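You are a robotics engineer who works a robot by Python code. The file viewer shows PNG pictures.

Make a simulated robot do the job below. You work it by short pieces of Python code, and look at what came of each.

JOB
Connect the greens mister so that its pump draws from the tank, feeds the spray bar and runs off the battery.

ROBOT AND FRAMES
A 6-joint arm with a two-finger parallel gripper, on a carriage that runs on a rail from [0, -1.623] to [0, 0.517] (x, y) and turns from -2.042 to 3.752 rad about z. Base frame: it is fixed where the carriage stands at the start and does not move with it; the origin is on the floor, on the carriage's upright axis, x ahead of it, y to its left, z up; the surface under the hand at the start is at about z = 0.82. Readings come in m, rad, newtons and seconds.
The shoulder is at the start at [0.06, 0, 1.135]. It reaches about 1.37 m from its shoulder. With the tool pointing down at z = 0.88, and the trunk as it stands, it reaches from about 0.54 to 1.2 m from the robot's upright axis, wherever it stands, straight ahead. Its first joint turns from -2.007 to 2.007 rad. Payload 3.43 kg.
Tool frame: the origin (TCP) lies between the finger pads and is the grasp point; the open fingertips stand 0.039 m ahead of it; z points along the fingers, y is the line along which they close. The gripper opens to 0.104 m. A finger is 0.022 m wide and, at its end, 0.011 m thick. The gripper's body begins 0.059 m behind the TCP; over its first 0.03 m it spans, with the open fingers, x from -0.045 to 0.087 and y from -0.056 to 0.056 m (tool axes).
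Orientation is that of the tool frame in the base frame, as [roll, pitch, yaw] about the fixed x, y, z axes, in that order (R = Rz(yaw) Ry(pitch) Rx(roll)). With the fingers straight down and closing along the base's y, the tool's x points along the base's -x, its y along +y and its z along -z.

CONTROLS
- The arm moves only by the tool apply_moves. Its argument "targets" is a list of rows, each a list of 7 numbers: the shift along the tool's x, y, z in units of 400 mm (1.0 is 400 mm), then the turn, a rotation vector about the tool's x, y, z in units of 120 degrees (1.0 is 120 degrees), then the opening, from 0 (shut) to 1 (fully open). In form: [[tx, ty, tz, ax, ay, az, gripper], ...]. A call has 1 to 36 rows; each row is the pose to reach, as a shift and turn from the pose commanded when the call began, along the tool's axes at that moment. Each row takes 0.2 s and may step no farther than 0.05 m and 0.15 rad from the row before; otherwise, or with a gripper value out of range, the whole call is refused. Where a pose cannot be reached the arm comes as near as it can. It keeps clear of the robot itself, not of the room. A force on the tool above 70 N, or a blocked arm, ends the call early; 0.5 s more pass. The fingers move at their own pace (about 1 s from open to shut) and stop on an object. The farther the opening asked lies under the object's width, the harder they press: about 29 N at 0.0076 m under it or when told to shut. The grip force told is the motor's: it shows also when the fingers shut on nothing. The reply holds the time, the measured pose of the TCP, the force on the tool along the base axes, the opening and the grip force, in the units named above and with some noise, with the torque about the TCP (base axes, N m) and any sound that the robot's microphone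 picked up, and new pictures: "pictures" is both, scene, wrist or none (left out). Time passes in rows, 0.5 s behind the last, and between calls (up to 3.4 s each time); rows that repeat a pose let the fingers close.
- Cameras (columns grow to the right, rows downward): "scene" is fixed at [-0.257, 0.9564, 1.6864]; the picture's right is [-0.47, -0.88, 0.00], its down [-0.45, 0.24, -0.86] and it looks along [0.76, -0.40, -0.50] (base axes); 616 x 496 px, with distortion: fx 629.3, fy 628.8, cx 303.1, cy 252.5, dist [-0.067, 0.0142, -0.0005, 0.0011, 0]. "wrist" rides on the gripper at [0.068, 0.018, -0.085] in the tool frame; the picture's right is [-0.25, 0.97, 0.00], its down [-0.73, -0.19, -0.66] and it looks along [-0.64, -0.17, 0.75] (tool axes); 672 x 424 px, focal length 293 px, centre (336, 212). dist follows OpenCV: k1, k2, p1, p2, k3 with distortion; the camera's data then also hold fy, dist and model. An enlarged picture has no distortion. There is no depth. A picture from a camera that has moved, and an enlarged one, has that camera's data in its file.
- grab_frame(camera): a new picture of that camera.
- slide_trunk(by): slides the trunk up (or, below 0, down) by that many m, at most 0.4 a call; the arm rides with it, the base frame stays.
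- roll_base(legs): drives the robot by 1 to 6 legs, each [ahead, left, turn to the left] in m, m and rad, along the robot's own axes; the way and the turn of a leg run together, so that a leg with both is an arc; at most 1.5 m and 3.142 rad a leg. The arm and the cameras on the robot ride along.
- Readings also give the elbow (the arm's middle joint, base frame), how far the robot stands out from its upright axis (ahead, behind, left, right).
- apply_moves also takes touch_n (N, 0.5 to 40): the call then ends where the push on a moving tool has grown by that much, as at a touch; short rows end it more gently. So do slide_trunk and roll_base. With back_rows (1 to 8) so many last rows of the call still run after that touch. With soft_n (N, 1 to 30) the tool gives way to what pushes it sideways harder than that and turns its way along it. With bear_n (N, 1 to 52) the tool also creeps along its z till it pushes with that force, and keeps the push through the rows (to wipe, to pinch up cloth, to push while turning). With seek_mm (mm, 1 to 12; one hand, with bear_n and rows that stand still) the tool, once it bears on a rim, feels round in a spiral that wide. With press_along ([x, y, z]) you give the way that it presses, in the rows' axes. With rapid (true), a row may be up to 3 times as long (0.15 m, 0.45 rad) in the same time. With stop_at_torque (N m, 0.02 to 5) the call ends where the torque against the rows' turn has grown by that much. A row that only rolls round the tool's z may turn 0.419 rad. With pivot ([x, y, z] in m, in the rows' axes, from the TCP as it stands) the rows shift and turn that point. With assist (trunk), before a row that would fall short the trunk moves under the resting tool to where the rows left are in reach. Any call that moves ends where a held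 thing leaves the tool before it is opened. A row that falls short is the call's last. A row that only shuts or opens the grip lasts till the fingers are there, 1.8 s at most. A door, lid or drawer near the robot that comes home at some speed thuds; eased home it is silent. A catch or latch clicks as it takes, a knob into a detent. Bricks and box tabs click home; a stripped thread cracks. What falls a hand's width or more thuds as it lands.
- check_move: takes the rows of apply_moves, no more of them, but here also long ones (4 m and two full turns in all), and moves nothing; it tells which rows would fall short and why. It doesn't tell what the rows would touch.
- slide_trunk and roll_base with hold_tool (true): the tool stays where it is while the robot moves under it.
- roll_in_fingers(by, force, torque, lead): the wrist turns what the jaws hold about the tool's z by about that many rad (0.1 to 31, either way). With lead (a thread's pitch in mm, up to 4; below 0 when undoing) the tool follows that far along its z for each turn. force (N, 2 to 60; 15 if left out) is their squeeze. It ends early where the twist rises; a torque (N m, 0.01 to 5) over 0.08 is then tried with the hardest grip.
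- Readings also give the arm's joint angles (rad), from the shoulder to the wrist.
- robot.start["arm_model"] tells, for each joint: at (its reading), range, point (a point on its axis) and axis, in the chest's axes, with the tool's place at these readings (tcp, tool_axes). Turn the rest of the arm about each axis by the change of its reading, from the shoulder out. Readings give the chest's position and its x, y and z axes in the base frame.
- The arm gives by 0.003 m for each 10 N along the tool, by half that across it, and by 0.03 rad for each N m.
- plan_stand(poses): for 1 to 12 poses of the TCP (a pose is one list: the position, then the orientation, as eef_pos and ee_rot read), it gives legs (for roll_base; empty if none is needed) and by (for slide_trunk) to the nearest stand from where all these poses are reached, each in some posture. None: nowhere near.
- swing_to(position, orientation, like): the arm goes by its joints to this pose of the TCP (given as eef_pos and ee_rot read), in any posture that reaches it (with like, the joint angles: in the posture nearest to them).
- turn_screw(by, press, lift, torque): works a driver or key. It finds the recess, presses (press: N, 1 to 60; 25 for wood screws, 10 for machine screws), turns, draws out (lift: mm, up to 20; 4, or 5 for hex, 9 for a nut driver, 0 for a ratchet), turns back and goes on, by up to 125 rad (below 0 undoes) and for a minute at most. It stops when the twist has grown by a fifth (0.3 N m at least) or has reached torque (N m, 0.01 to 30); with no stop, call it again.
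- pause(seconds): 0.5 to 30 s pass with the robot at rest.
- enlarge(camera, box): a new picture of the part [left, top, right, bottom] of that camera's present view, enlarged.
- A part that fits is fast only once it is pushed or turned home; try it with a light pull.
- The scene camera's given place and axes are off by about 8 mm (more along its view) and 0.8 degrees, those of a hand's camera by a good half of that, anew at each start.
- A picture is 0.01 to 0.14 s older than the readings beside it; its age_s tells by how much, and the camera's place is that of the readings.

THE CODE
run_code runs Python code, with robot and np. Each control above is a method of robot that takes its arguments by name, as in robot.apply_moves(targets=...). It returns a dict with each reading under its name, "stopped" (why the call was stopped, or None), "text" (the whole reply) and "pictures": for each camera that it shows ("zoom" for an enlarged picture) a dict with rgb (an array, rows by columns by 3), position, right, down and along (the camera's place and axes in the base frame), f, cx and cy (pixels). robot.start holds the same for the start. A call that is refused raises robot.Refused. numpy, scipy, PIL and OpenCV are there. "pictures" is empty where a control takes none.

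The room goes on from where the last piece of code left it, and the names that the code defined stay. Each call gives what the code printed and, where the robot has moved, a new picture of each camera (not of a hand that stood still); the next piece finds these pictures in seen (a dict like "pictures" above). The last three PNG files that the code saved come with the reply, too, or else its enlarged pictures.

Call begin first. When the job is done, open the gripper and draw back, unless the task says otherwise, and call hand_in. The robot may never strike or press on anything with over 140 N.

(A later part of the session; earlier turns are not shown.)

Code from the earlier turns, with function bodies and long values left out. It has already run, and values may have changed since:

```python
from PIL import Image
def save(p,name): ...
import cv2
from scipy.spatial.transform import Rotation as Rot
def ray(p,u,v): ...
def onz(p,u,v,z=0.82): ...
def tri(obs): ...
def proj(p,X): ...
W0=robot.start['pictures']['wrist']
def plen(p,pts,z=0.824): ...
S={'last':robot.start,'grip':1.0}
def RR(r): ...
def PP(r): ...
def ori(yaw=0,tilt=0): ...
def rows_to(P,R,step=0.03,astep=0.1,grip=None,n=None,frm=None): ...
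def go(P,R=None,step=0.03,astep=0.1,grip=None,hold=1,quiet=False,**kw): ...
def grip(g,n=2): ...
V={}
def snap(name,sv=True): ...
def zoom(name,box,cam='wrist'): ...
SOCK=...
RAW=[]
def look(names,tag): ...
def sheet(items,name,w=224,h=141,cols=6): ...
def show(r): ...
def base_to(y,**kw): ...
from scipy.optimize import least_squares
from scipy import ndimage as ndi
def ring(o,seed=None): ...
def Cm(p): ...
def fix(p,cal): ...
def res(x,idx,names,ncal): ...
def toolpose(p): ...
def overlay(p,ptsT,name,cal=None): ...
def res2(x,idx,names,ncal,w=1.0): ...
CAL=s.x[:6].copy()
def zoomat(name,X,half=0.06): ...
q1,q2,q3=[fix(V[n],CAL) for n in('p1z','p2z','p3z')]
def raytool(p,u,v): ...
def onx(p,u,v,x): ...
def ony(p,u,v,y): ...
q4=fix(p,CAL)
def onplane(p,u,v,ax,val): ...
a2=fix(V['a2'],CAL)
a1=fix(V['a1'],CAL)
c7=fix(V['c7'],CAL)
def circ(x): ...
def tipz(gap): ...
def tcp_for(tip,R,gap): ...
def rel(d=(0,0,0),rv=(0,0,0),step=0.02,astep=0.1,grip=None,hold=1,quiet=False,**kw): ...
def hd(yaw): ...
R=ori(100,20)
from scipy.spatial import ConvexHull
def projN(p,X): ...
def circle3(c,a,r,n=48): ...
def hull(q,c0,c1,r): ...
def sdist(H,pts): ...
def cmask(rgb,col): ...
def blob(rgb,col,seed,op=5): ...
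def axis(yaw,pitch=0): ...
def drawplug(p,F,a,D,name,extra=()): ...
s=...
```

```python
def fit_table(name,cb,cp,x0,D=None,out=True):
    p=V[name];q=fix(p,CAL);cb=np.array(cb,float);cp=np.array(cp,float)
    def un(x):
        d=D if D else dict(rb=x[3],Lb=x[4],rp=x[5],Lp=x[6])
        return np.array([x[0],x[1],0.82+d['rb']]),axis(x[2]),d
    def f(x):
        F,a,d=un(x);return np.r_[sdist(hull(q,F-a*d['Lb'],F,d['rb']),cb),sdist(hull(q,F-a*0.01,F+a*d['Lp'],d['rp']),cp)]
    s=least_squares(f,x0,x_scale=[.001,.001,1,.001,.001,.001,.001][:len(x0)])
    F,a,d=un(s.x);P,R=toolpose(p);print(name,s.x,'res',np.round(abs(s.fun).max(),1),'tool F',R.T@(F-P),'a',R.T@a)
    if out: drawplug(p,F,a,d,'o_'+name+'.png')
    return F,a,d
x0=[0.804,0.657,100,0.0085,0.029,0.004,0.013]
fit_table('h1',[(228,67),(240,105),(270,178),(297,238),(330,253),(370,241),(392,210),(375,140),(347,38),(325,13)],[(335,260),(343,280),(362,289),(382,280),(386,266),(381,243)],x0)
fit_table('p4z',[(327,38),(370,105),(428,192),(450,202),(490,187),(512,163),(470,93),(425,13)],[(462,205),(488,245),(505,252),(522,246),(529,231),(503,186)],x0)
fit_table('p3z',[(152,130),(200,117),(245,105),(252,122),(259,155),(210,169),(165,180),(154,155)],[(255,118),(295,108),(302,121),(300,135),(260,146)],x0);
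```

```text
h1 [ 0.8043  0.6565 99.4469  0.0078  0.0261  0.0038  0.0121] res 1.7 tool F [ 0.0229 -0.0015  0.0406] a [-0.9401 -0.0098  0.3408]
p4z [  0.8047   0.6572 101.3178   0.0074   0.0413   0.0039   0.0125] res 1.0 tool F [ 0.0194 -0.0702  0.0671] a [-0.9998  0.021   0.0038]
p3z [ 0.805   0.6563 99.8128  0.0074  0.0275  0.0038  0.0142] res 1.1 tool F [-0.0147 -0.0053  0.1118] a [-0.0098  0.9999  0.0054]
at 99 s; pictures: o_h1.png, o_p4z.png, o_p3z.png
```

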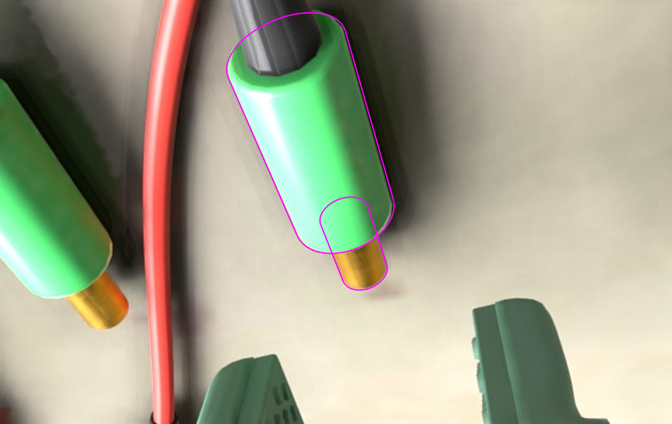

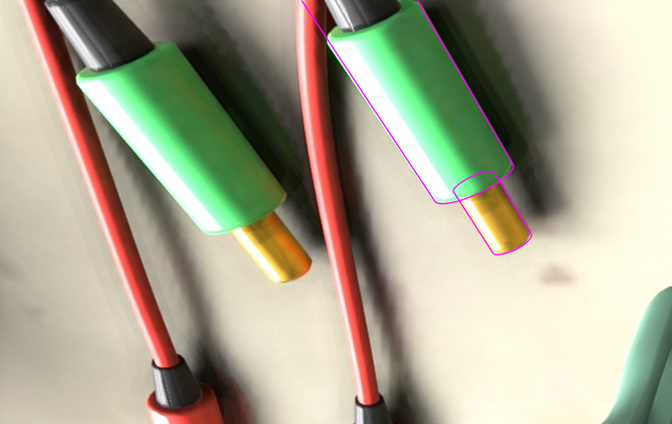

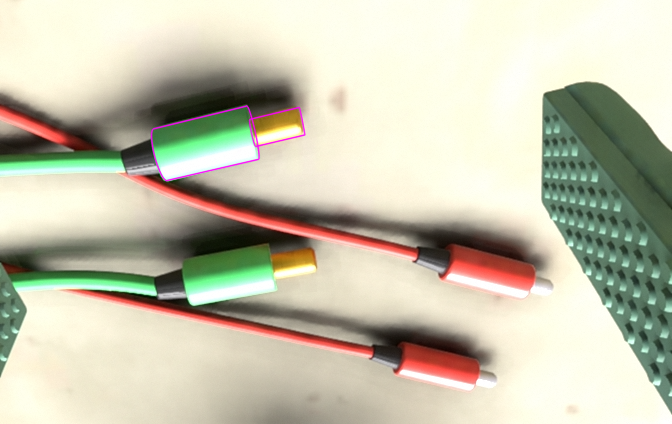

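```python
DH=dict(rb=0.0075,Lb=0.028,rp=0.0039,Lp=0.014)
R=RR(S['last'])
rel(R[:,1]*(-0.0015)+[0,0,-0.018],grip=0.23)
rel([0,0,-0.013],step=0.001,touch_n=4)
rel([0,0,0.001])
snap('k0',False);print(toolpose(V['k0'])[0])
rel(-hd(100)*0.028,step=0.003,hold=2)
zoomat('k1',[0.805,0.645,0.829],0.045);print(toolpose(V['k1'])[0])
```

```text
pos [0.8028 0.6629 0.8534] rot [ 3.14   0.349 -1.393] F [0.0, -0.3, -0.1] T [-0.06, 0.03, 0.0] gap 0.0239 gf 0.0 q [-0.138, 0.716, 0.0, 1.888, 0.606, 0.644, -2.121] stop: None
pos [0.8028 0.6643 0.8471] rot [-3.141  0.349 -1.395] F [-0.8, 0.1, 0.5] T [-0.01, -0.04, 0.0] gap 0.0239 gf 0.0 q [-0.138, 0.724, 0.0, 1.89, 0.613, 0.635, -2.129] stop: stopped in row 12: the force on the tool changed by as much as was asked; the commanded pose now lies on the row's line, as far along as the tool got
   !! stopped in row 12: the force on the tool changed by as much as was asked; the commanded pose now lies on the row's line, as far along as the tool got
pos [0.8028 0.6643 0.8471] rot [-3.141  0.349 -1.395] F [0.6, -0.5, -0.1] T [0.02, 0.03, 0.01] gap 0.0239 gf 0.0 q [-0.138, 0.724, 0.0, 1.89, 0.613, 0.635, -2.128] stop: None
[0.8018 0.6651 0.8471]
pos [0.8079 0.6369 0.8474] rot [-3.141  0.349 -1.393] F [-0.3, -0.1, -0.8] T [0.01, -0.01, 0.0] gap 0.0239 gf 0.0 q [-0.103, 0.724, 0.0, 1.887, 0.6, 0.648, -2.152] stop: None
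   !! mean force: [-0.49, -0.11, 0.39]
[0.8074 0.638  0.8479]
at 105 s; pictures: scene, wrist, k1.png
```

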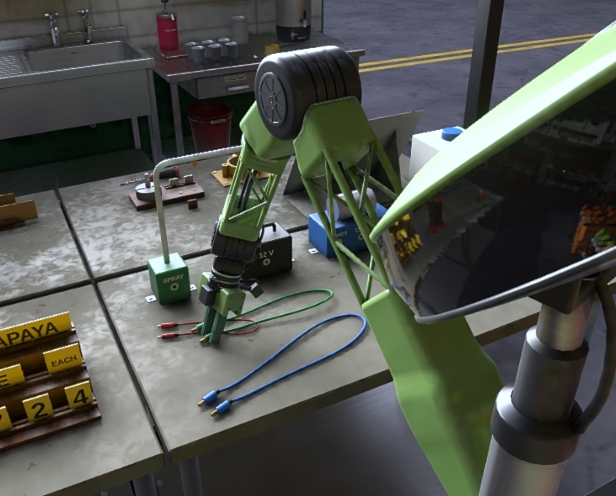

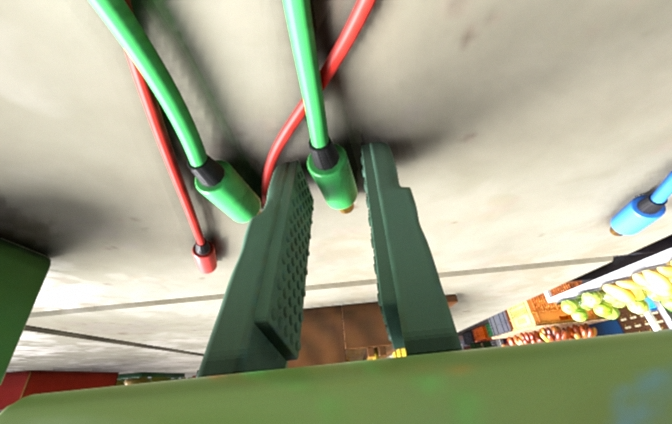

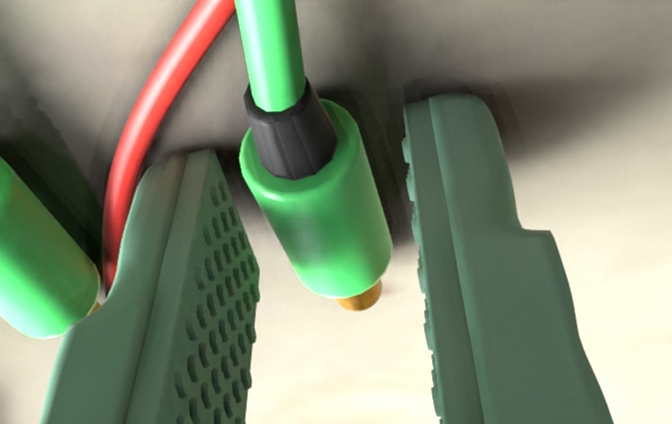

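```python
F,a,_=fit_table('k1',[(240,160),(250,192),(290,263),(310,289),(345,297),(380,280),(392,253),(378,200),(358,125),(335,100)],[(338,302),(358,311),(378,300),(381,286)],[0.804,0.657,100],DH)
P,R=toolpose(V['k1']);tip=P+R[:,2]*tipz(0.024);print('tip centre behind front',(F-tip)@a,'lateral',(F-tip)@R[:,1])
rel(-hd(100)*((0.0145-(F-tip)@a)),step=0.003,hold=1)
grip(0.17,3)
rel([0,0,-0.004],step=0.0007,touch_n=4)
grip(0.0,4)
zoom('k2',[265,110,405,230]);print(toolpose(V['k2'])[0])
```

```text
k1 [ 0.8048  0.6567 99.6896] res 8.6 tool F [-0.0107 -0.0007  0.0256] a [-0.9396 -0.0067  0.3423]
tip centre behind front 0.010599823770186794 lateral -0.000744146635222417
pos [0.8083 0.6339 0.8474] rot [-3.141  0.349 -1.395] F [0.3, -0.3, 0.0] T [0.02, 0.01, 0.02] gap 0.0239 gf 0.0 q [-0.098, 0.724, 0.0, 1.888, 0.599, 0.649, -2.155] stop: None
pos [0.8083 0.634  0.8474] rot [-3.141  0.349 -1.395] F [-0.7, -0.2, 0.3] T [-0.01, -0.01, -0.03] gap 0.0173 gf 0.1 q [-0.098, 0.724, 0.0, 1.888, 0.599, 0.649, -2.155] stop: None
   !! mean force: [0.02, 0.01, 0.07]
pos [0.8072 0.632  0.8464] rot [-3.141  0.349 -1.395] F [-0.8, 0.4, -0.2] T [0.01, -0.01, 0.01] gap 0.0173 gf 0.0 q [-0.096, 0.726, 0.0, 1.89, 0.602, 0.646, -2.159] stop: stopped in row 7: the force on the tool changed by as much as was asked; the commanded pose now lies on the row's line, as far along as the tool got
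   !! stopped in row 7: the force on the tool changed by as much as was asked; the commanded pose now lies on the row's line, as far along as the tool got
pos [0.8072 0.6321 0.8464] rot [-3.141  0.349 -1.395] F [-0.3, -0.1, -0.4] T [0.01, 0.02, -0.03] gap 0.0147 gf 28.6 q [-0.096, 0.726, 0.0, 1.89, 0.602, 0.646, -2.159] stop: None
   !! mean force: [-0.13, 0.2, -0.04]
[0.8072 0.6327 0.8467]
at 110 s; pictures: scene, wrist, o_k1.png, k2.png
```

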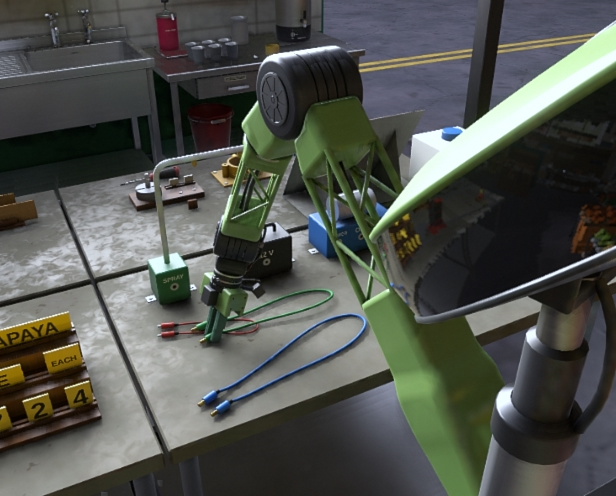

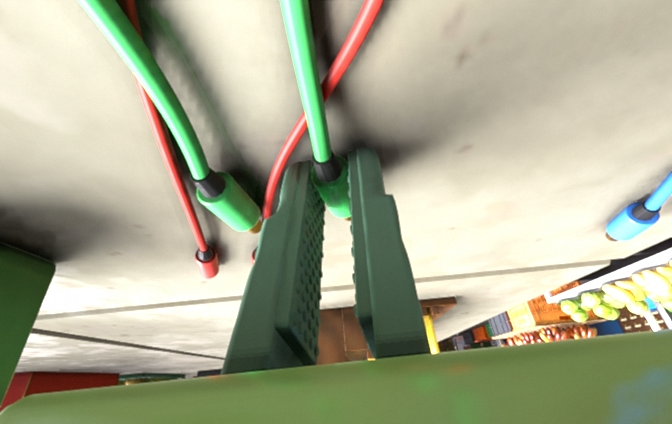

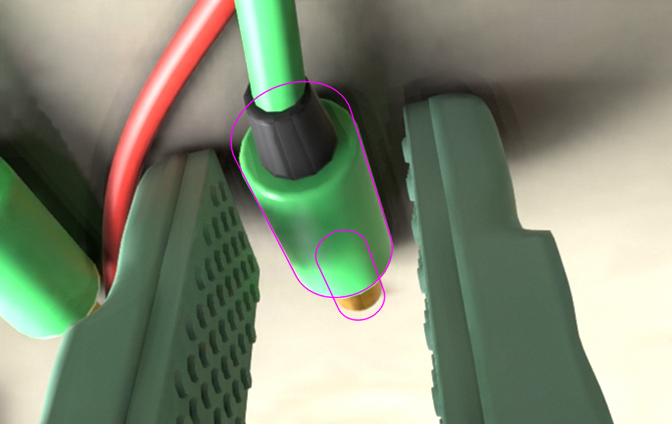

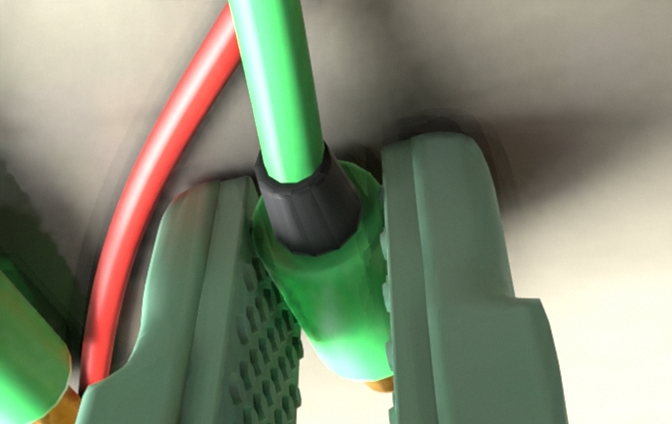

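```python
rel([0,0,0.06],step=0.01,hold=3)
SC=robot.start['pictures']['scene']
def szoom(name,X,hw=30):
    u,v=proj(SC,X);hh=hw*496/616
    r=robot.enlarge(camera='scene',box=[int(u-hw),int(v-hh),int(u+hw),int(v+hh)]);p=r['pictures']['zoom'];V[name]=p;save(p,name+'.png');return p
zoom('k3',[280,130,392,230]);P,R=toolpose(V['k3']);print(P)
p=szoom('s3',P+R[:,2]*0.02,35);print(p['f'])
```

```text
pos [0.8083 0.6333 0.9071] rot [-3.141  0.349 -1.395] F [0.0, 0.1, -0.3] T [0.01, 0.01, 0.0] gap 0.0147 gf 28.4 q [-0.098, 0.656, 0.0, 1.864, 0.539, 0.728, -2.077] stop: None
   !! mean force: [-0.01, -0.32, -0.29]
[0.807  0.6336 0.9075]
5485.8
at 112 s; pictures: scene, wrist, k3.png, s3.png
```

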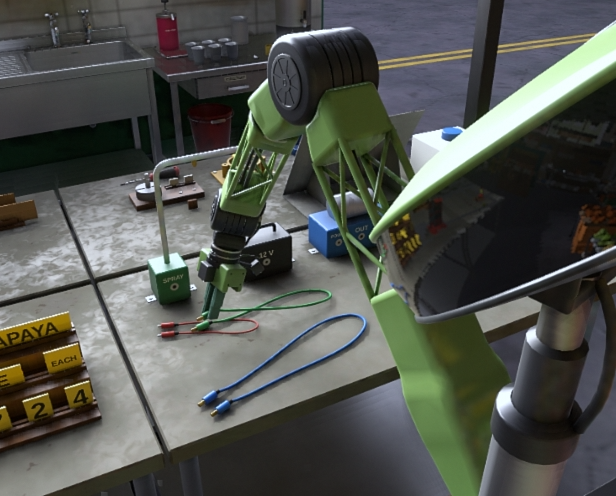

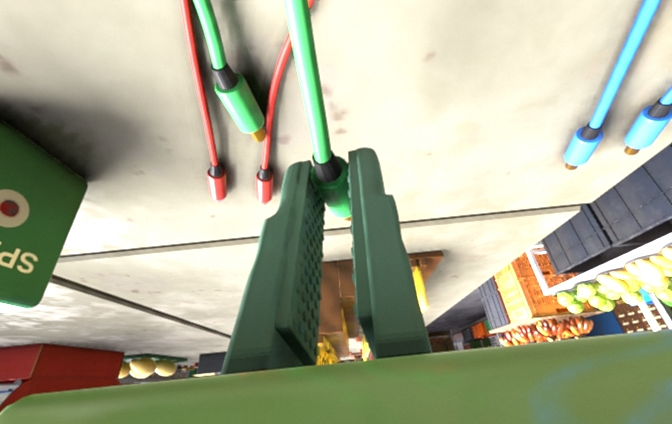

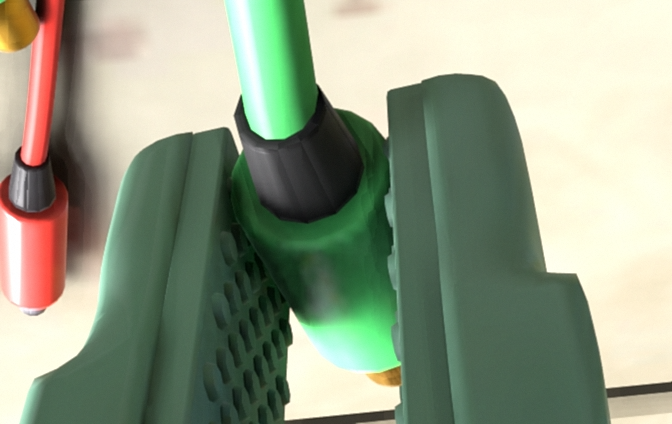

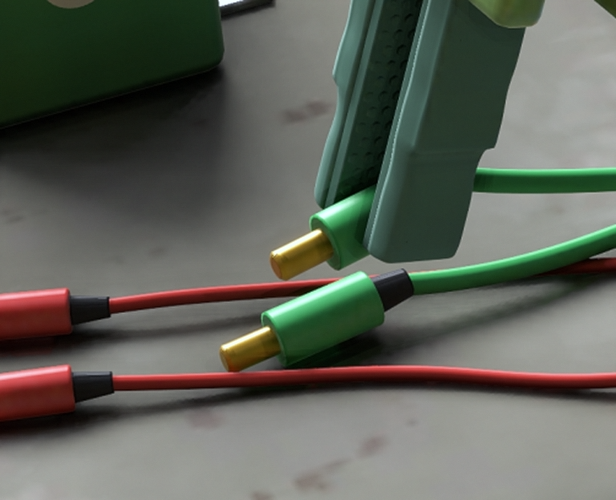

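```python
def fit_hand(wn,wb,wp,sn,sb,sp,D,tilt=20,freeL=False,fc=()):
    pw=V[wn];qw=fix(pw,CAL);P,R=toolpose(pw);ps=V[sn] if sn else None
    def un(x):
        Ft=np.array([x[0],x[1],x[2]]);t=np.radians(x[3]);at=np.array([-np.cos(t),np.radians(x[4]),np.sin(t)]);at/=np.linalg.norm(at)
        d=dict(D)
        if freeL: d['Lb']=x[7];d['Lp']=x[8]
        qs=None
        if ps is not None: qs=dict(ps);qs['cx']=ps['cx']+x[5];qs['cy']=ps['cy']+x[6]
        return Ft,at,d,qs
    def f(x):
        Ft,at,d,qs=un(x);F=P+R@Ft;a=R@at;out=[]
        for q,b,pn in ((qw,wb,wp),(qs,sb,sp)):
            if q is None: continue
            k=((F-q['position'])@q['along'])/q['f']*1000/0.15
            if len(b): out+=list(sdist(hull(q,F-a*d['Lb'],F,d['rb']),np.array(b,float))*k)
            if len(pn): out+=list(sdist(hull(q,F-a*0.01,F+a*(d['Lp']-0.0004),d['rp']),np.array(pn,float))*k)
        for X,uv in fc: out+=list((proj(qs,P+R@np.array(X))-uv)*0.25/0.6)
        out+=[x[1]/0.0004,x[4]/0.7,x[5]/200,x[6]/200,(x[3]-tilt)/15]
        return np.array(out)
    x0=[-0.015,0,0.026,tilt,0,0,0]+([D['Lb'],D['Lp']] if freeL else [])
    if ps is not None:
        Ft,at,d,qs=un(x0);x0[5:7]=np.mean(sp,0)-proj(qs,P+R@(Ft+at*D['Lp']*0.6))
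    s=least_squares(f,x0,x_scale=[.001,.001,.001,1,1,4,4,.001,.001][:len(x0)])
    Ft,at,d,qs=un(s.x);F=P+R@Ft;a=R@at
    print('x',s.x,'\nsd',np.sqrt(np.diag(np.linalg.pinv(s.jac.T@s.jac))),'\nres',np.round(s.fun,1))
    drawplug(pw,F,a,d,'o_w.png')
    if qs is not None:
        im=ps['rgb'].copy()
        for H in (hull(qs,F-a*d['Lb'],F,d['rb']),hull(qs,F,F+a*d['Lp'],d['rp'])): cv2.polylines(im,[np.round(H*16).astype(np.int32)],True,(255,0,255),1,cv2.LINE_AA,4)
        g=S['last']['finger_gap'];tz=tipz(g)
        for sy in(-1,1):
            Q=np.array([P+R@np.array([sx*0.011,sy*(g/2+0.001),z]) for sx,z in((-1,tz-0.04),(-1,tz),(1,tz),(1,tz-0.04))])
            cv2.polylines(im,[np.round(projN(qs,Q)).astype(np.int32)],False,(255,255,0),1)
        Image.fromarray(im).save('o_s.png')
    return Ft,at,d
Ft,at,d=fit_hand('k3',[(231,185),(240,228),(275,290),(305,340),(335,367),(365,373),(395,366),(340,111),(368,122)],[(370,379),(385,386),(398,384)],
 's3',[(311,217),(340,202),(372,187),(336,269),(360,260),(309,228),(318,252)],[(273,252),(300,238),(318,229),(282,279),(305,270),(330,258),(270,264)],DH,freeL=True)
```

```text
x [ -0.0135  -0.       0.0232  24.8977  -0.4321  62.9996 -26.117    0.0247   0.0135] 
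sd [0.0012 0.0003 0.0013 0.4225 0.3316 5.808  4.595  0.0008 0.0001] 
res [-0.1 -0.9  0.5  0.7  0.6  0.7  0.4  0.3 -0.3 -0.7 -0.2 -1.1 -1.3 -0.7 -1.7 -3.2 -0.4  1.2  1.4 -1.6 -0.5 -0.3 -1.7 -1.5 -0.9  2.2 -0.  -0.6  0.3
 -0.1  0.3]
at 112 s; pictures: o_w.png, o_s.png
```

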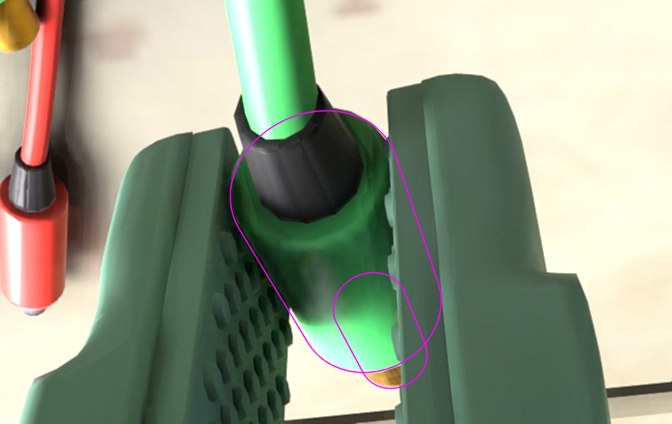

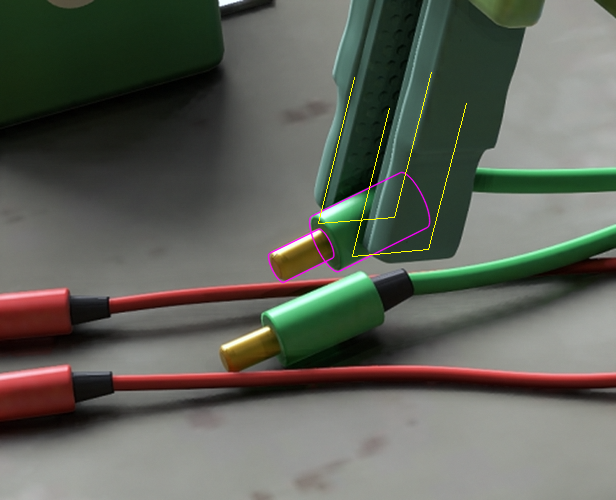

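```python
DH=dict(rb=0.0075,Lb=0.0272,rp=0.0039,Lp=0.0138)
Ft,at,d=fit_hand('k3',[(231,185),(240,228),(275,290),(305,340),(335,367),(365,373),(395,366),(340,111),(368,122)],[(370,379),(385,386),(398,384)],
 's3',[(311,217),(340,202),(372,187),(336,269),(360,260),(309,228),(318,252)],[(273,252),(300,238),(318,229),(282,279),(305,270),(330,258),(270,264)],DH,fc=[([-0.011,-0.0083,0.0223],(326,209))])
```

```text
x [ -0.0163  -0.0006   0.0263  25.6398  -0.6675  77.2031 -37.2331] 
sd [0.0003 0.0001 0.0003 0.3281 0.2883 1.4279 1.2188] 
res [-1.4 -0.3  1.3  1.4  0.2 -0.1 -0.4 -0.9 -0.2 -0.8 -0.3 -1.1 -1.2 -1.2 -2.6 -2.3 -0.1  2.   2.7 -1.  -0.3 -0.4 -3.4 -1.8 -0.9  0.7  2.4  1.3 -1.5
 -1.   0.4 -0.2  0.4]
at 112 s; pictures: o_w.png, o_s.png
```

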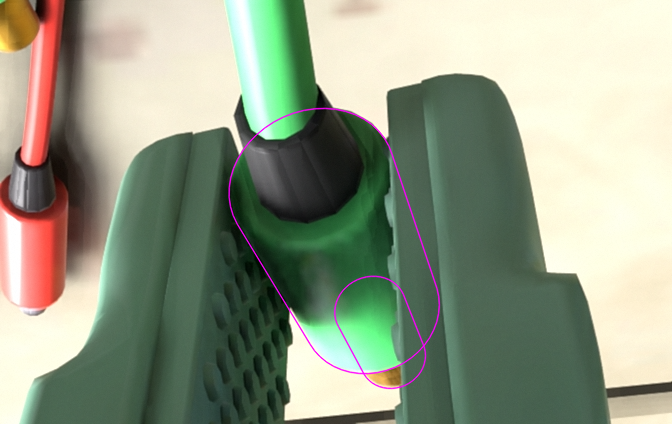

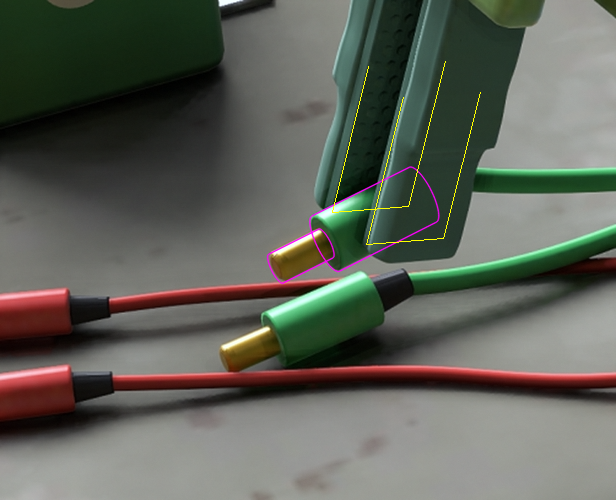

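```python
HF=np.array([-0.016,-0.0003,0.026]);HT=25.3
go([0.80,0.58,1.08],ori(90,20),step=0.02)
go([0.80,0.38,1.12],ori(70,15),step=0.02)
r=base_to(0.25)
```

```text
pos [0.7994 0.5799 1.0778] rot [ 3.138  0.352 -1.568] F [0.2, 0.3, -0.6] T [0.05, -0.02, -0.03] gap 0.0147 gf 28.9 q [-0.024, 0.469, 0.0, 1.778, 0.442, 0.941, -1.824] stop: None
pos [0.7984 0.3794 1.1217] rot [-3.132  0.256 -1.921] F [0.4, 0.7, 0.8] T [0.05, 0.05, 0.01] gap 0.0147 gf 29.2 q [0.216, 0.426, 0.0, 1.733, 0.311, 0.963, -1.616] stop: None
pos [0.7994 0.1421 1.1215] rot [-3.136  0.256 -1.914] F [-0.3, -0.4, 0.0] T [0.03, -0.03, -0.01] gap 0.0147 gf 29.3 q [0.216, 0.426, 0.0, 1.735, 0.311, 0.962, -1.616] stop: None
base [0.0006, 0.2456, -0.002]
at 120 s; pictures: scene, wrist
```

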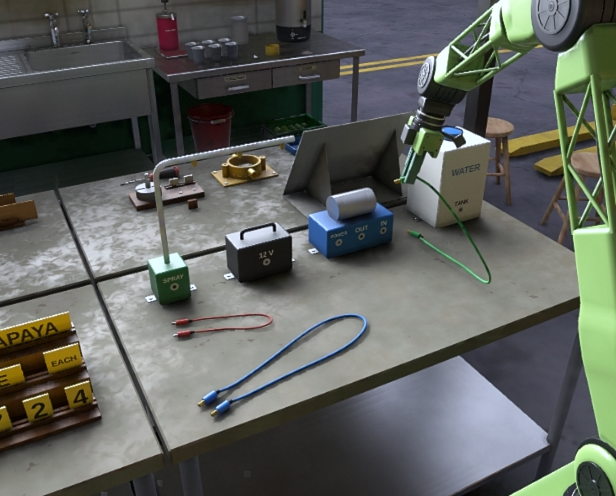

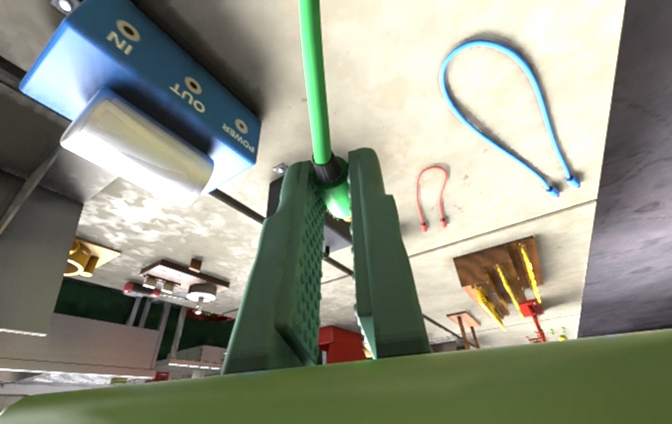

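```python
r=robot.pause(seconds=1.5);S['last']=r;show(r)
p=zoom('s4',[370,140,540,300],'scene')
print(onz(SC,412,233,0.828),onz(SC,412,233,0.9),onz(SC,412,233,0.95),onz(SC,488,281,0.823))
```

```text
pos [0.7987 0.1421 1.1225] rot [-3.136  0.256 -1.914] F [0.5, 0.3, 0.2] T [0.03, -0.03, 0.0] gap 0.0147 gf 28.6 q [0.216, 0.426, 0.0, 1.735, 0.311, 0.962, -1.616] stop: None
   !! mean force: [0.28, -0.06, -0.38]
[ 0.996  -0.0589  0.828 ] [0.8909 0.0262 0.9   ] [0.8179 0.0854 0.95  ] [ 0.7048 -0.0831  0.823 ]
at 123 s; pictures: scene, wrist, s4.png
```

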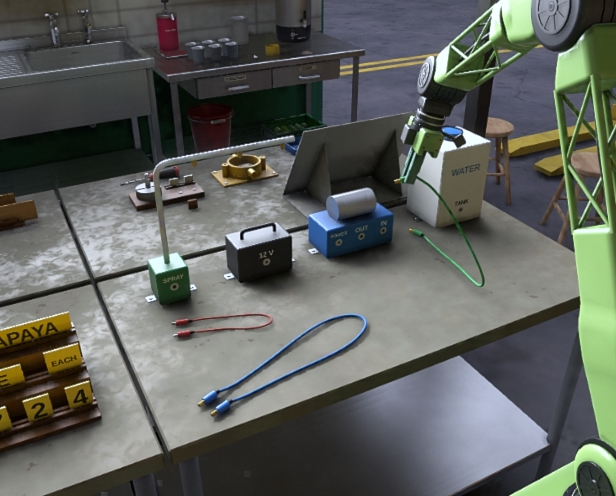

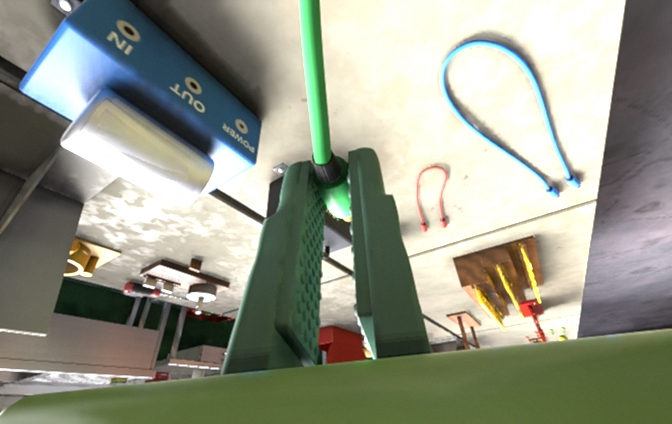

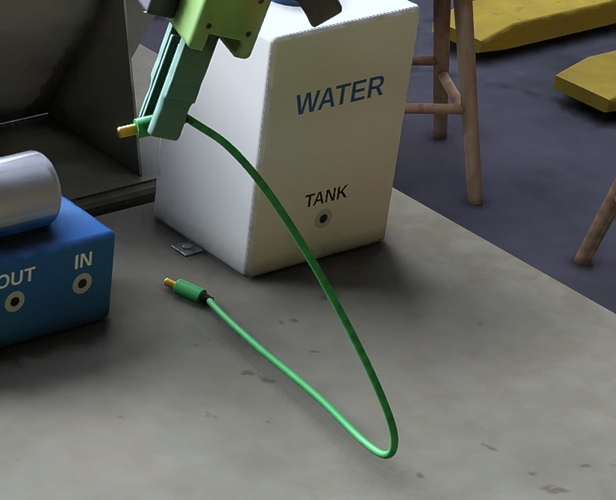

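```python
base_to(0.06)
go([0.82,-0.03,1.12],ori(0,22),step=0.015,astep=0.06)
r=robot.pause(seconds=1.0);S['last']=r
p=zoom('s4',[340,140,560,330],'scene')
go([0.83,-0.03,1.02],ori(0,25),step=0.01,astep=0.06,hold=3)
```

```text
pos [ 0.7976 -0.0445  1.1215] rot [-3.134  0.256 -1.912] F [-0.5, -0.3, -0.9] T [0.02, 0.01, 0.0] gap 0.0147 gf 28.9 q [0.216, 0.426, 0.0, 1.735, 0.311, 0.962, -1.616] stop: None
base [-0.0038, 0.0599, 0.004]
pos [ 0.8215 -0.0304  1.1192] rot [ 3.14   0.387 -3.141] F [-0.4, 0.7, 0.3] T [0.03, -0.04, 0.02] gap 0.0147 gf 29.0 q [0.134, 0.372, 0.0, 1.857, 0.101, 0.531, -0.209] stop: None
pos [ 0.8288 -0.0296  1.0201] rot [-3.142  0.434  3.134] F [-0.9, 0.6, 0.7] T [-0.01, 0.0, 0.02] gap 0.0147 gf 28.9 q [0.133, 0.461, 0.0, 1.969, 0.18, 0.284, -0.283] stop: None
   !! mean force: [0.26, 0.16, -0.41]
at 134 s; pictures: scene, wrist, s4.png
```

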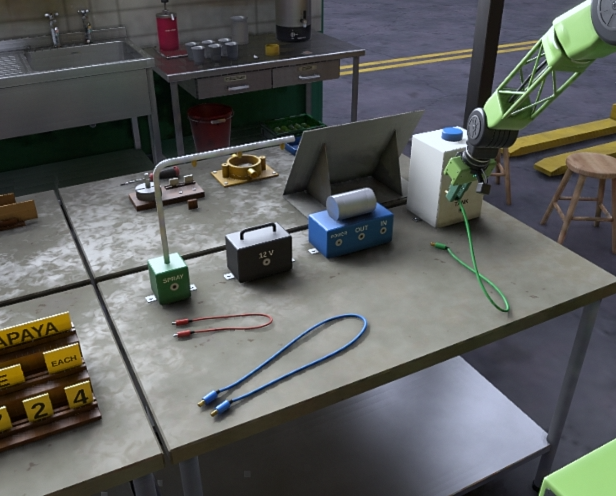

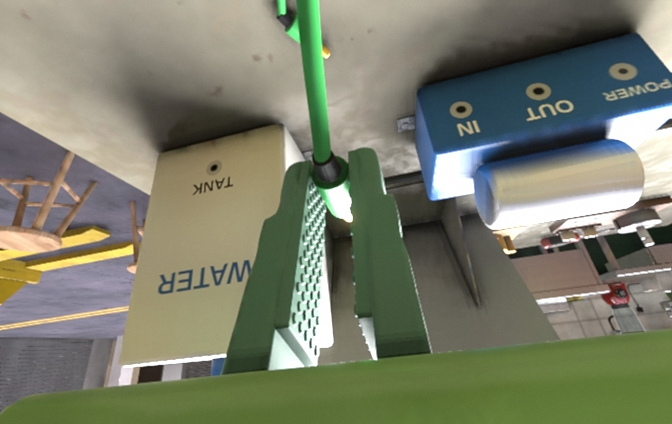

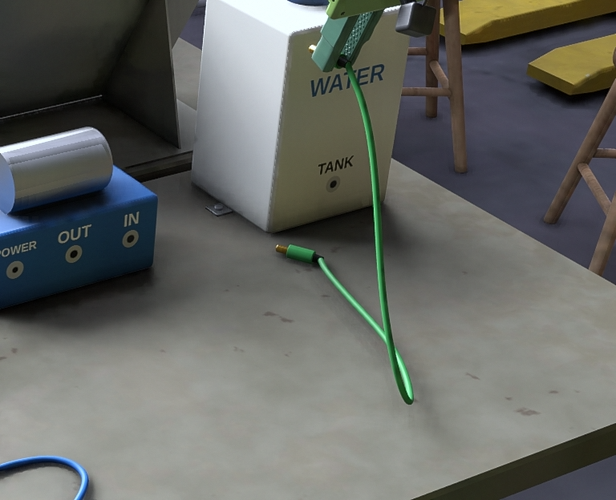

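```python
def tcp_plug(Fw,R): return np.array(Fw)-R@HF
R=ori(0,HT)
go([0.85,0.04,0.99],R,step=0.01)
r=robot.slide_trunk(by=-0.06);S['last']=r;show(r)
go(tcp_plug(SOCK['IN']+[-0.07,0,0.012],R),R,step=0.01,hold=2)
go(tcp_plug(SOCK['IN']+[-0.034,0,0],R),R,step=0.008,hold=3)
p=zoom('i1',[285,150,405,240]);print(toolpose(p))
szoom('s5',SOCK['IN']+[-0.015,0,0.005],30);
```

```text
pos [0.852  0.0407 0.9909] rot [-3.136  0.442 -3.137] F [0.3, 0.3, 0.0] T [-0.05, -0.01, 0.02] gap 0.0147 gf 28.8 q [0.03, 0.51, 0.0, 1.958, 0.028, 0.232, -0.052] stop: None
pos [0.8522 0.0394 0.9334] rot [-3.137  0.442 -3.139] F [0.1, 0.0, 0.2] T [-0.01, 0.01, 0.04] gap 0.0147 gf 29.0 q [0.03, 0.511, 0.0, 1.958, 0.033, 0.23, -0.058] stop: None
pos [0.8835 0.0761 0.8926] rot [ 3.139  0.446 -3.141] F [0.0, -0.7, 0.2] T [0.0, -0.01, 0.02] gap 0.0147 gf 29.1 q [-0.019, 0.585, 0.0, 1.918, -0.037, 0.192, 0.058] stop: None
   !! mean force: [-0.08, 0.07, -0.14]
pos [0.9176 0.0777 0.8773] rot [ 3.14   0.436 -3.14 ] F [-0.2, -0.3, 0.4] T [0.0, 0.0, 0.01] gap 0.0147 gf 28.9 q [-0.021, 0.637, 0.0, 1.838, -0.044, 0.232, 0.066] stop: None
   !! mean force: [-0.09, -0.14, -0.22]
(array([0.9186, 0.0787, 0.8789]), array([[-0.9064, -0.0003,  0.4225],
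       [ 0.0003,  1.    ,  0.0012],
       [-0.4225,  0.0012, -0.9064]]))
at 141 s; pictures: scene, wrist, i1.png, s5.png
```

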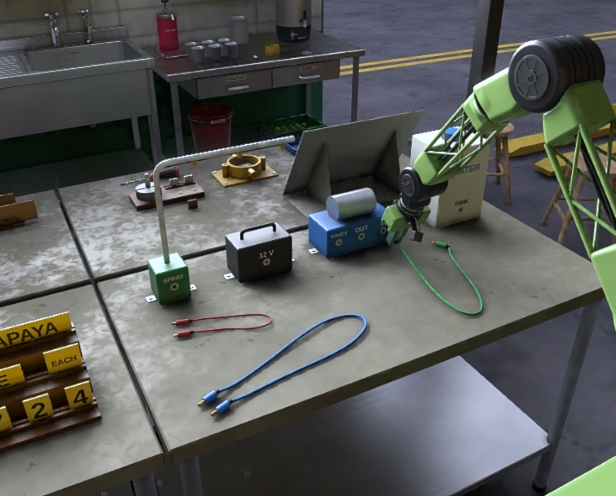

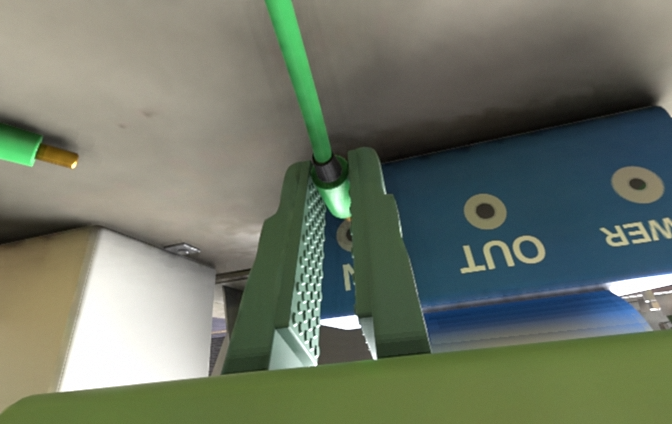

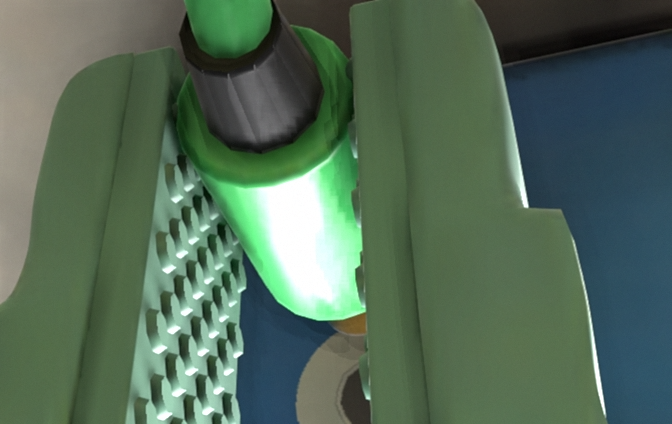

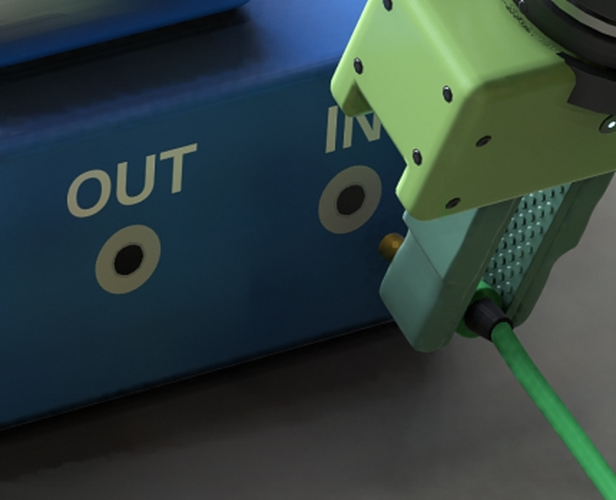

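```python
for i in (0,1,6,35,45):
    o=RAW[i];q=fix(o['p'],CAL);pts=np.array([onplane(q,u,v,0,SOCK[o['n']][0]) for u,v in o['cont'][::5]])[:,1:]
    print(o['n'],np.linalg.norm(pts-pts.mean(0),axis=1).mean())
def arc_center(p,pts,x,r,c0):
    q=fix(p,CAL);Q=np.array([onplane(q,u,v,0,x) for u,v in pts])[:,1:]
    s=least_squares(lambda c:(np.linalg.norm(Q-c,axis=1)-r)*1000,c0[1:]);return np.r_[x,s.x],s.fun
def plug_now(p):
    P,R=toolpose(p);t=np.radians(HT);return P+R@HF,R@np.array([-np.cos(t),0,np.sin(t)])
p=V['i1'];F,a=plug_now(p);print('plug F',F,'a',a)
print(arc_center(p,[(296,405),(300,378),(312,353),(330,337),(298,422)],0.979,0.0118,SOCK['IN']))
pw=seen['wrist'];print('OUT seen',onplane(fix(pw,CAL),485,211,0,0.9794),SOCK['OUT'])
drawplug(p,F,a,DH,'o_w.png')
ps=V['s5'];print('scene: hole',proj(ps,SOCK['IN']),'OUT',proj(ps,SOCK['OUT']),'tip',proj(ps,F+a*0.0138),'tip-3mm',proj(ps,F+a*0.0108),'boot end',proj(ps,F-a*0.037))
print('jac px/mm',[proj(ps,SOCK['IN']+0.001*e)-proj(ps,SOCK['IN']) for e in np.eye(3)])
off=np.array([350,200])-proj(ps,SOCK['IN']);qs=dict(ps);qs['cx']+=off[0];qs['cy']+=off[1]
def drawscene(ps,qs,F,a,D,name='o_s.png'):
    im=ps['rgb'].copy()
    for H in (hull(qs,F-a*D['Lb'],F,D['rb']),hull(qs,F,F+a*D['Lp'],D['rp'])): cv2.polylines(im,[np.round(H*16).astype(np.int32)],True,(255,0,255),1,cv2.LINE_AA,4)
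    Image.fromarray(im).save(name)
drawscene(ps,qs,F,a,DH)
```

```text
IN 0.010032321391073122
OUT 0.01003278203392628
POWER 0.010048690892238808
BAT 0.01009343090295543
SPRAY 0.010090991656503017
plug F [0.9441 0.0784 0.8621] a [ 1.      0.0003 -0.0054]
(array([0.979 , 0.078 , 0.8658]), array([-0.003 ,  0.1164,  0.185 , -0.2132, -0.1211]))
OUT seen [0.9794 0.1459 0.865 ] [0.9794 0.1458 0.8644]
scene: hole [282.8485 246.6848] OUT [ 60.8007 303.9643] tip [320.0111 288.6768] tip-3mm [326.3825 293.4922] boot end [430.2821 372.0173]
jac px/mm [array([-2.0815, -1.5864]), array([-3.1311,  0.8394]), array([ 0.2203, -3.2843])]
at 141 s; pictures: o_w.png, o_s.png
```

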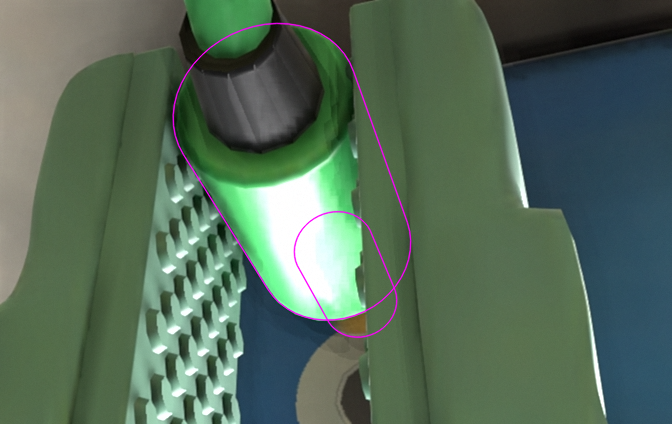

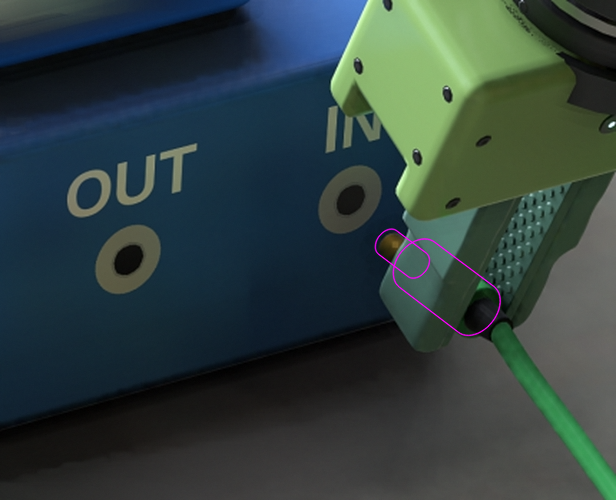

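```python
c,e=arc_center(p,[(296,405),(300,378),(312,353),(330,337),(298,422)],0.979,0.010,SOCK['IN']);print(c,e)
dd=c-(F+a*(c[0]-F[0]));print(dd)
rel([0.016,dd[1],dd[2]],step=0.004,hold=3)
p=zoom('i2',[285,160,405,250]);F,a=plug_now(p);print(F,a)
pw=snap('w',False)
ps=szoom('s6',SOCK['IN']+[-0.015,0,0.005],30)
def holeover(p,X,F,a,D,name='o_w.png',r=0.010):
    im=drawplug(p,F,a,D,name);q=fix(p,CAL)
    for rr in (r,D['rp']): cv2.polylines(im,[np.round(projN(q,circle3(X,np.array([1.,0,0]),rr))*16).astype(np.int32)],True,(255,255,0),1,cv2.LINE_AA,4)
    Image.fromarray(im).save(name)
holeover(p,F+a*(0.979-F[0]),F,a,DH)
qs=dict(ps);qs['cx']+=off[0];qs['cy']+=off[1];drawscene(ps,qs,F,a,DH)
```

```text
[0.979  0.0763 0.8649] [-0.0352 -0.0322  0.1141 -0.0699  0.0166]
[ 0.     -0.0022  0.003 ]
pos [0.9353 0.076  0.8813] rot [ 3.14   0.436 -3.14 ] F [-0.2, -0.2, -0.5] T [-0.01, -0.02, 0.02] gap 0.0147 gf 28.5 q [-0.017, 0.649, 0.0, 1.794, -0.031, 0.262, 0.049] stop: None
   !! mean force: [0.11, 0.0, -0.16]
[0.9612 0.0738 0.8642] [ 1.     -0.0007 -0.0064]
at 143 s; pictures: scene, wrist, s6.png, o_w.png, o_s.png
```

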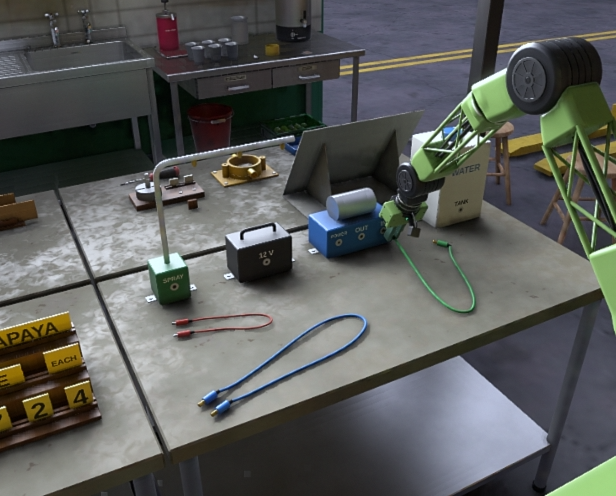

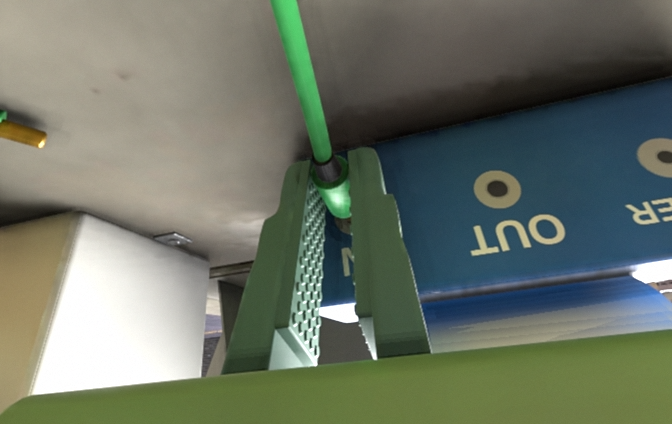

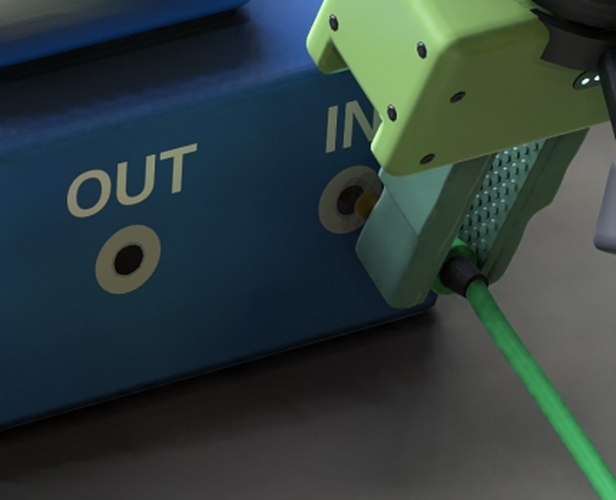

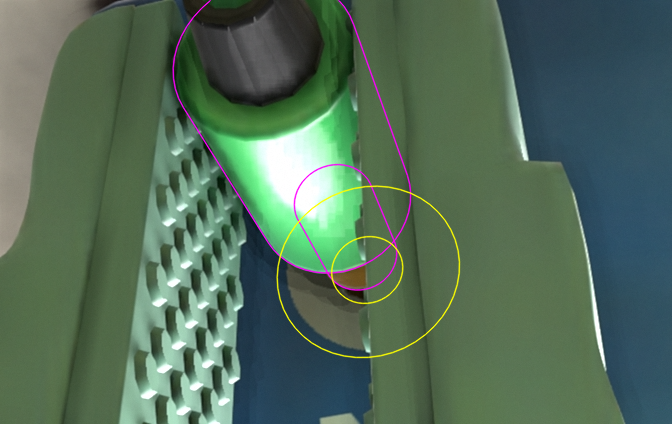

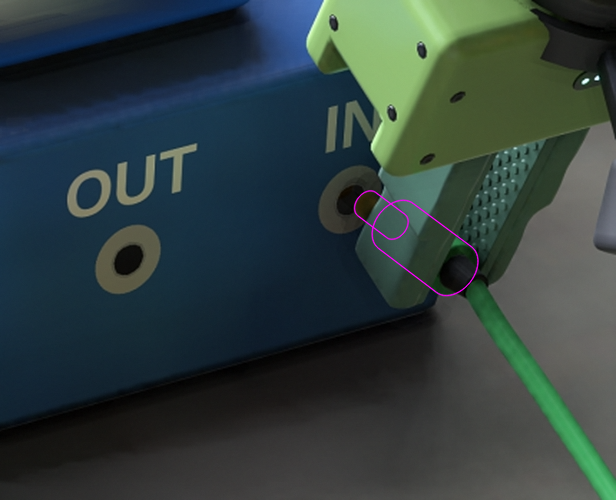

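```python
c,e=arc_center(p,[(286,268),(291,298),(308,325),(335,343),(360,349)],0.979,0.010,SOCK['IN']);dd=c-(F+a*(c[0]-F[0]));print(c,e,dd)
rel([0.001,dd[1],dd[2]],step=0.004,hold=2)
r=rel([0.018,0,0],step=0.001,touch_n=7)
p=zoom('i3',[285,160,405,250]);F,a=plug_now(p);print(F,a)
holeover(p,F+a*(0.979-F[0]),F,a,DH)
ps=szoom('s6',SOCK['IN']+[-0.015,0,0.005],30)
```

```text
[0.979  0.0749 0.8635] [-0.0075 -0.0133  0.0231  0.0169 -0.0265] [ 0.      0.0011 -0.0006]
pos [0.936  0.0765 0.8804] rot [ 3.14   0.436 -3.14 ] F [-0.4, 0.4, -0.1] T [0.0, 0.01, -0.01] gap 0.0147 gf 29.5 q [-0.019, 0.653, 0.0, 1.794, -0.033, 0.26, 0.054] stop: None
   !! mean force: [-0.18, 0.1, -0.12]
pos [0.9491 0.0758 0.8815] rot [3.141 0.433 3.136] F [-1.7, -2.3, -0.5] T [-0.05, 0.07, -0.06] gap 0.0147 gf 28.8 q [-0.019, 0.667, 0.0, 1.758, -0.042, 0.288, 0.066] stop: stopped in row 18: the force on the tool changed by as much as was asked; the commanded pose now lies on the row's line, as far along as the tool got
   !! stopped in row 18: the force on the tool changed by as much as was asked; the commanded pose now lies on the row's line, as far along as the tool got
[0.9746 0.0763 0.8643] [ 0.9999 -0.0065 -0.01  ]
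at 148 s; pictures: scene, wrist, i3.png, o_w.png, s6.png
```

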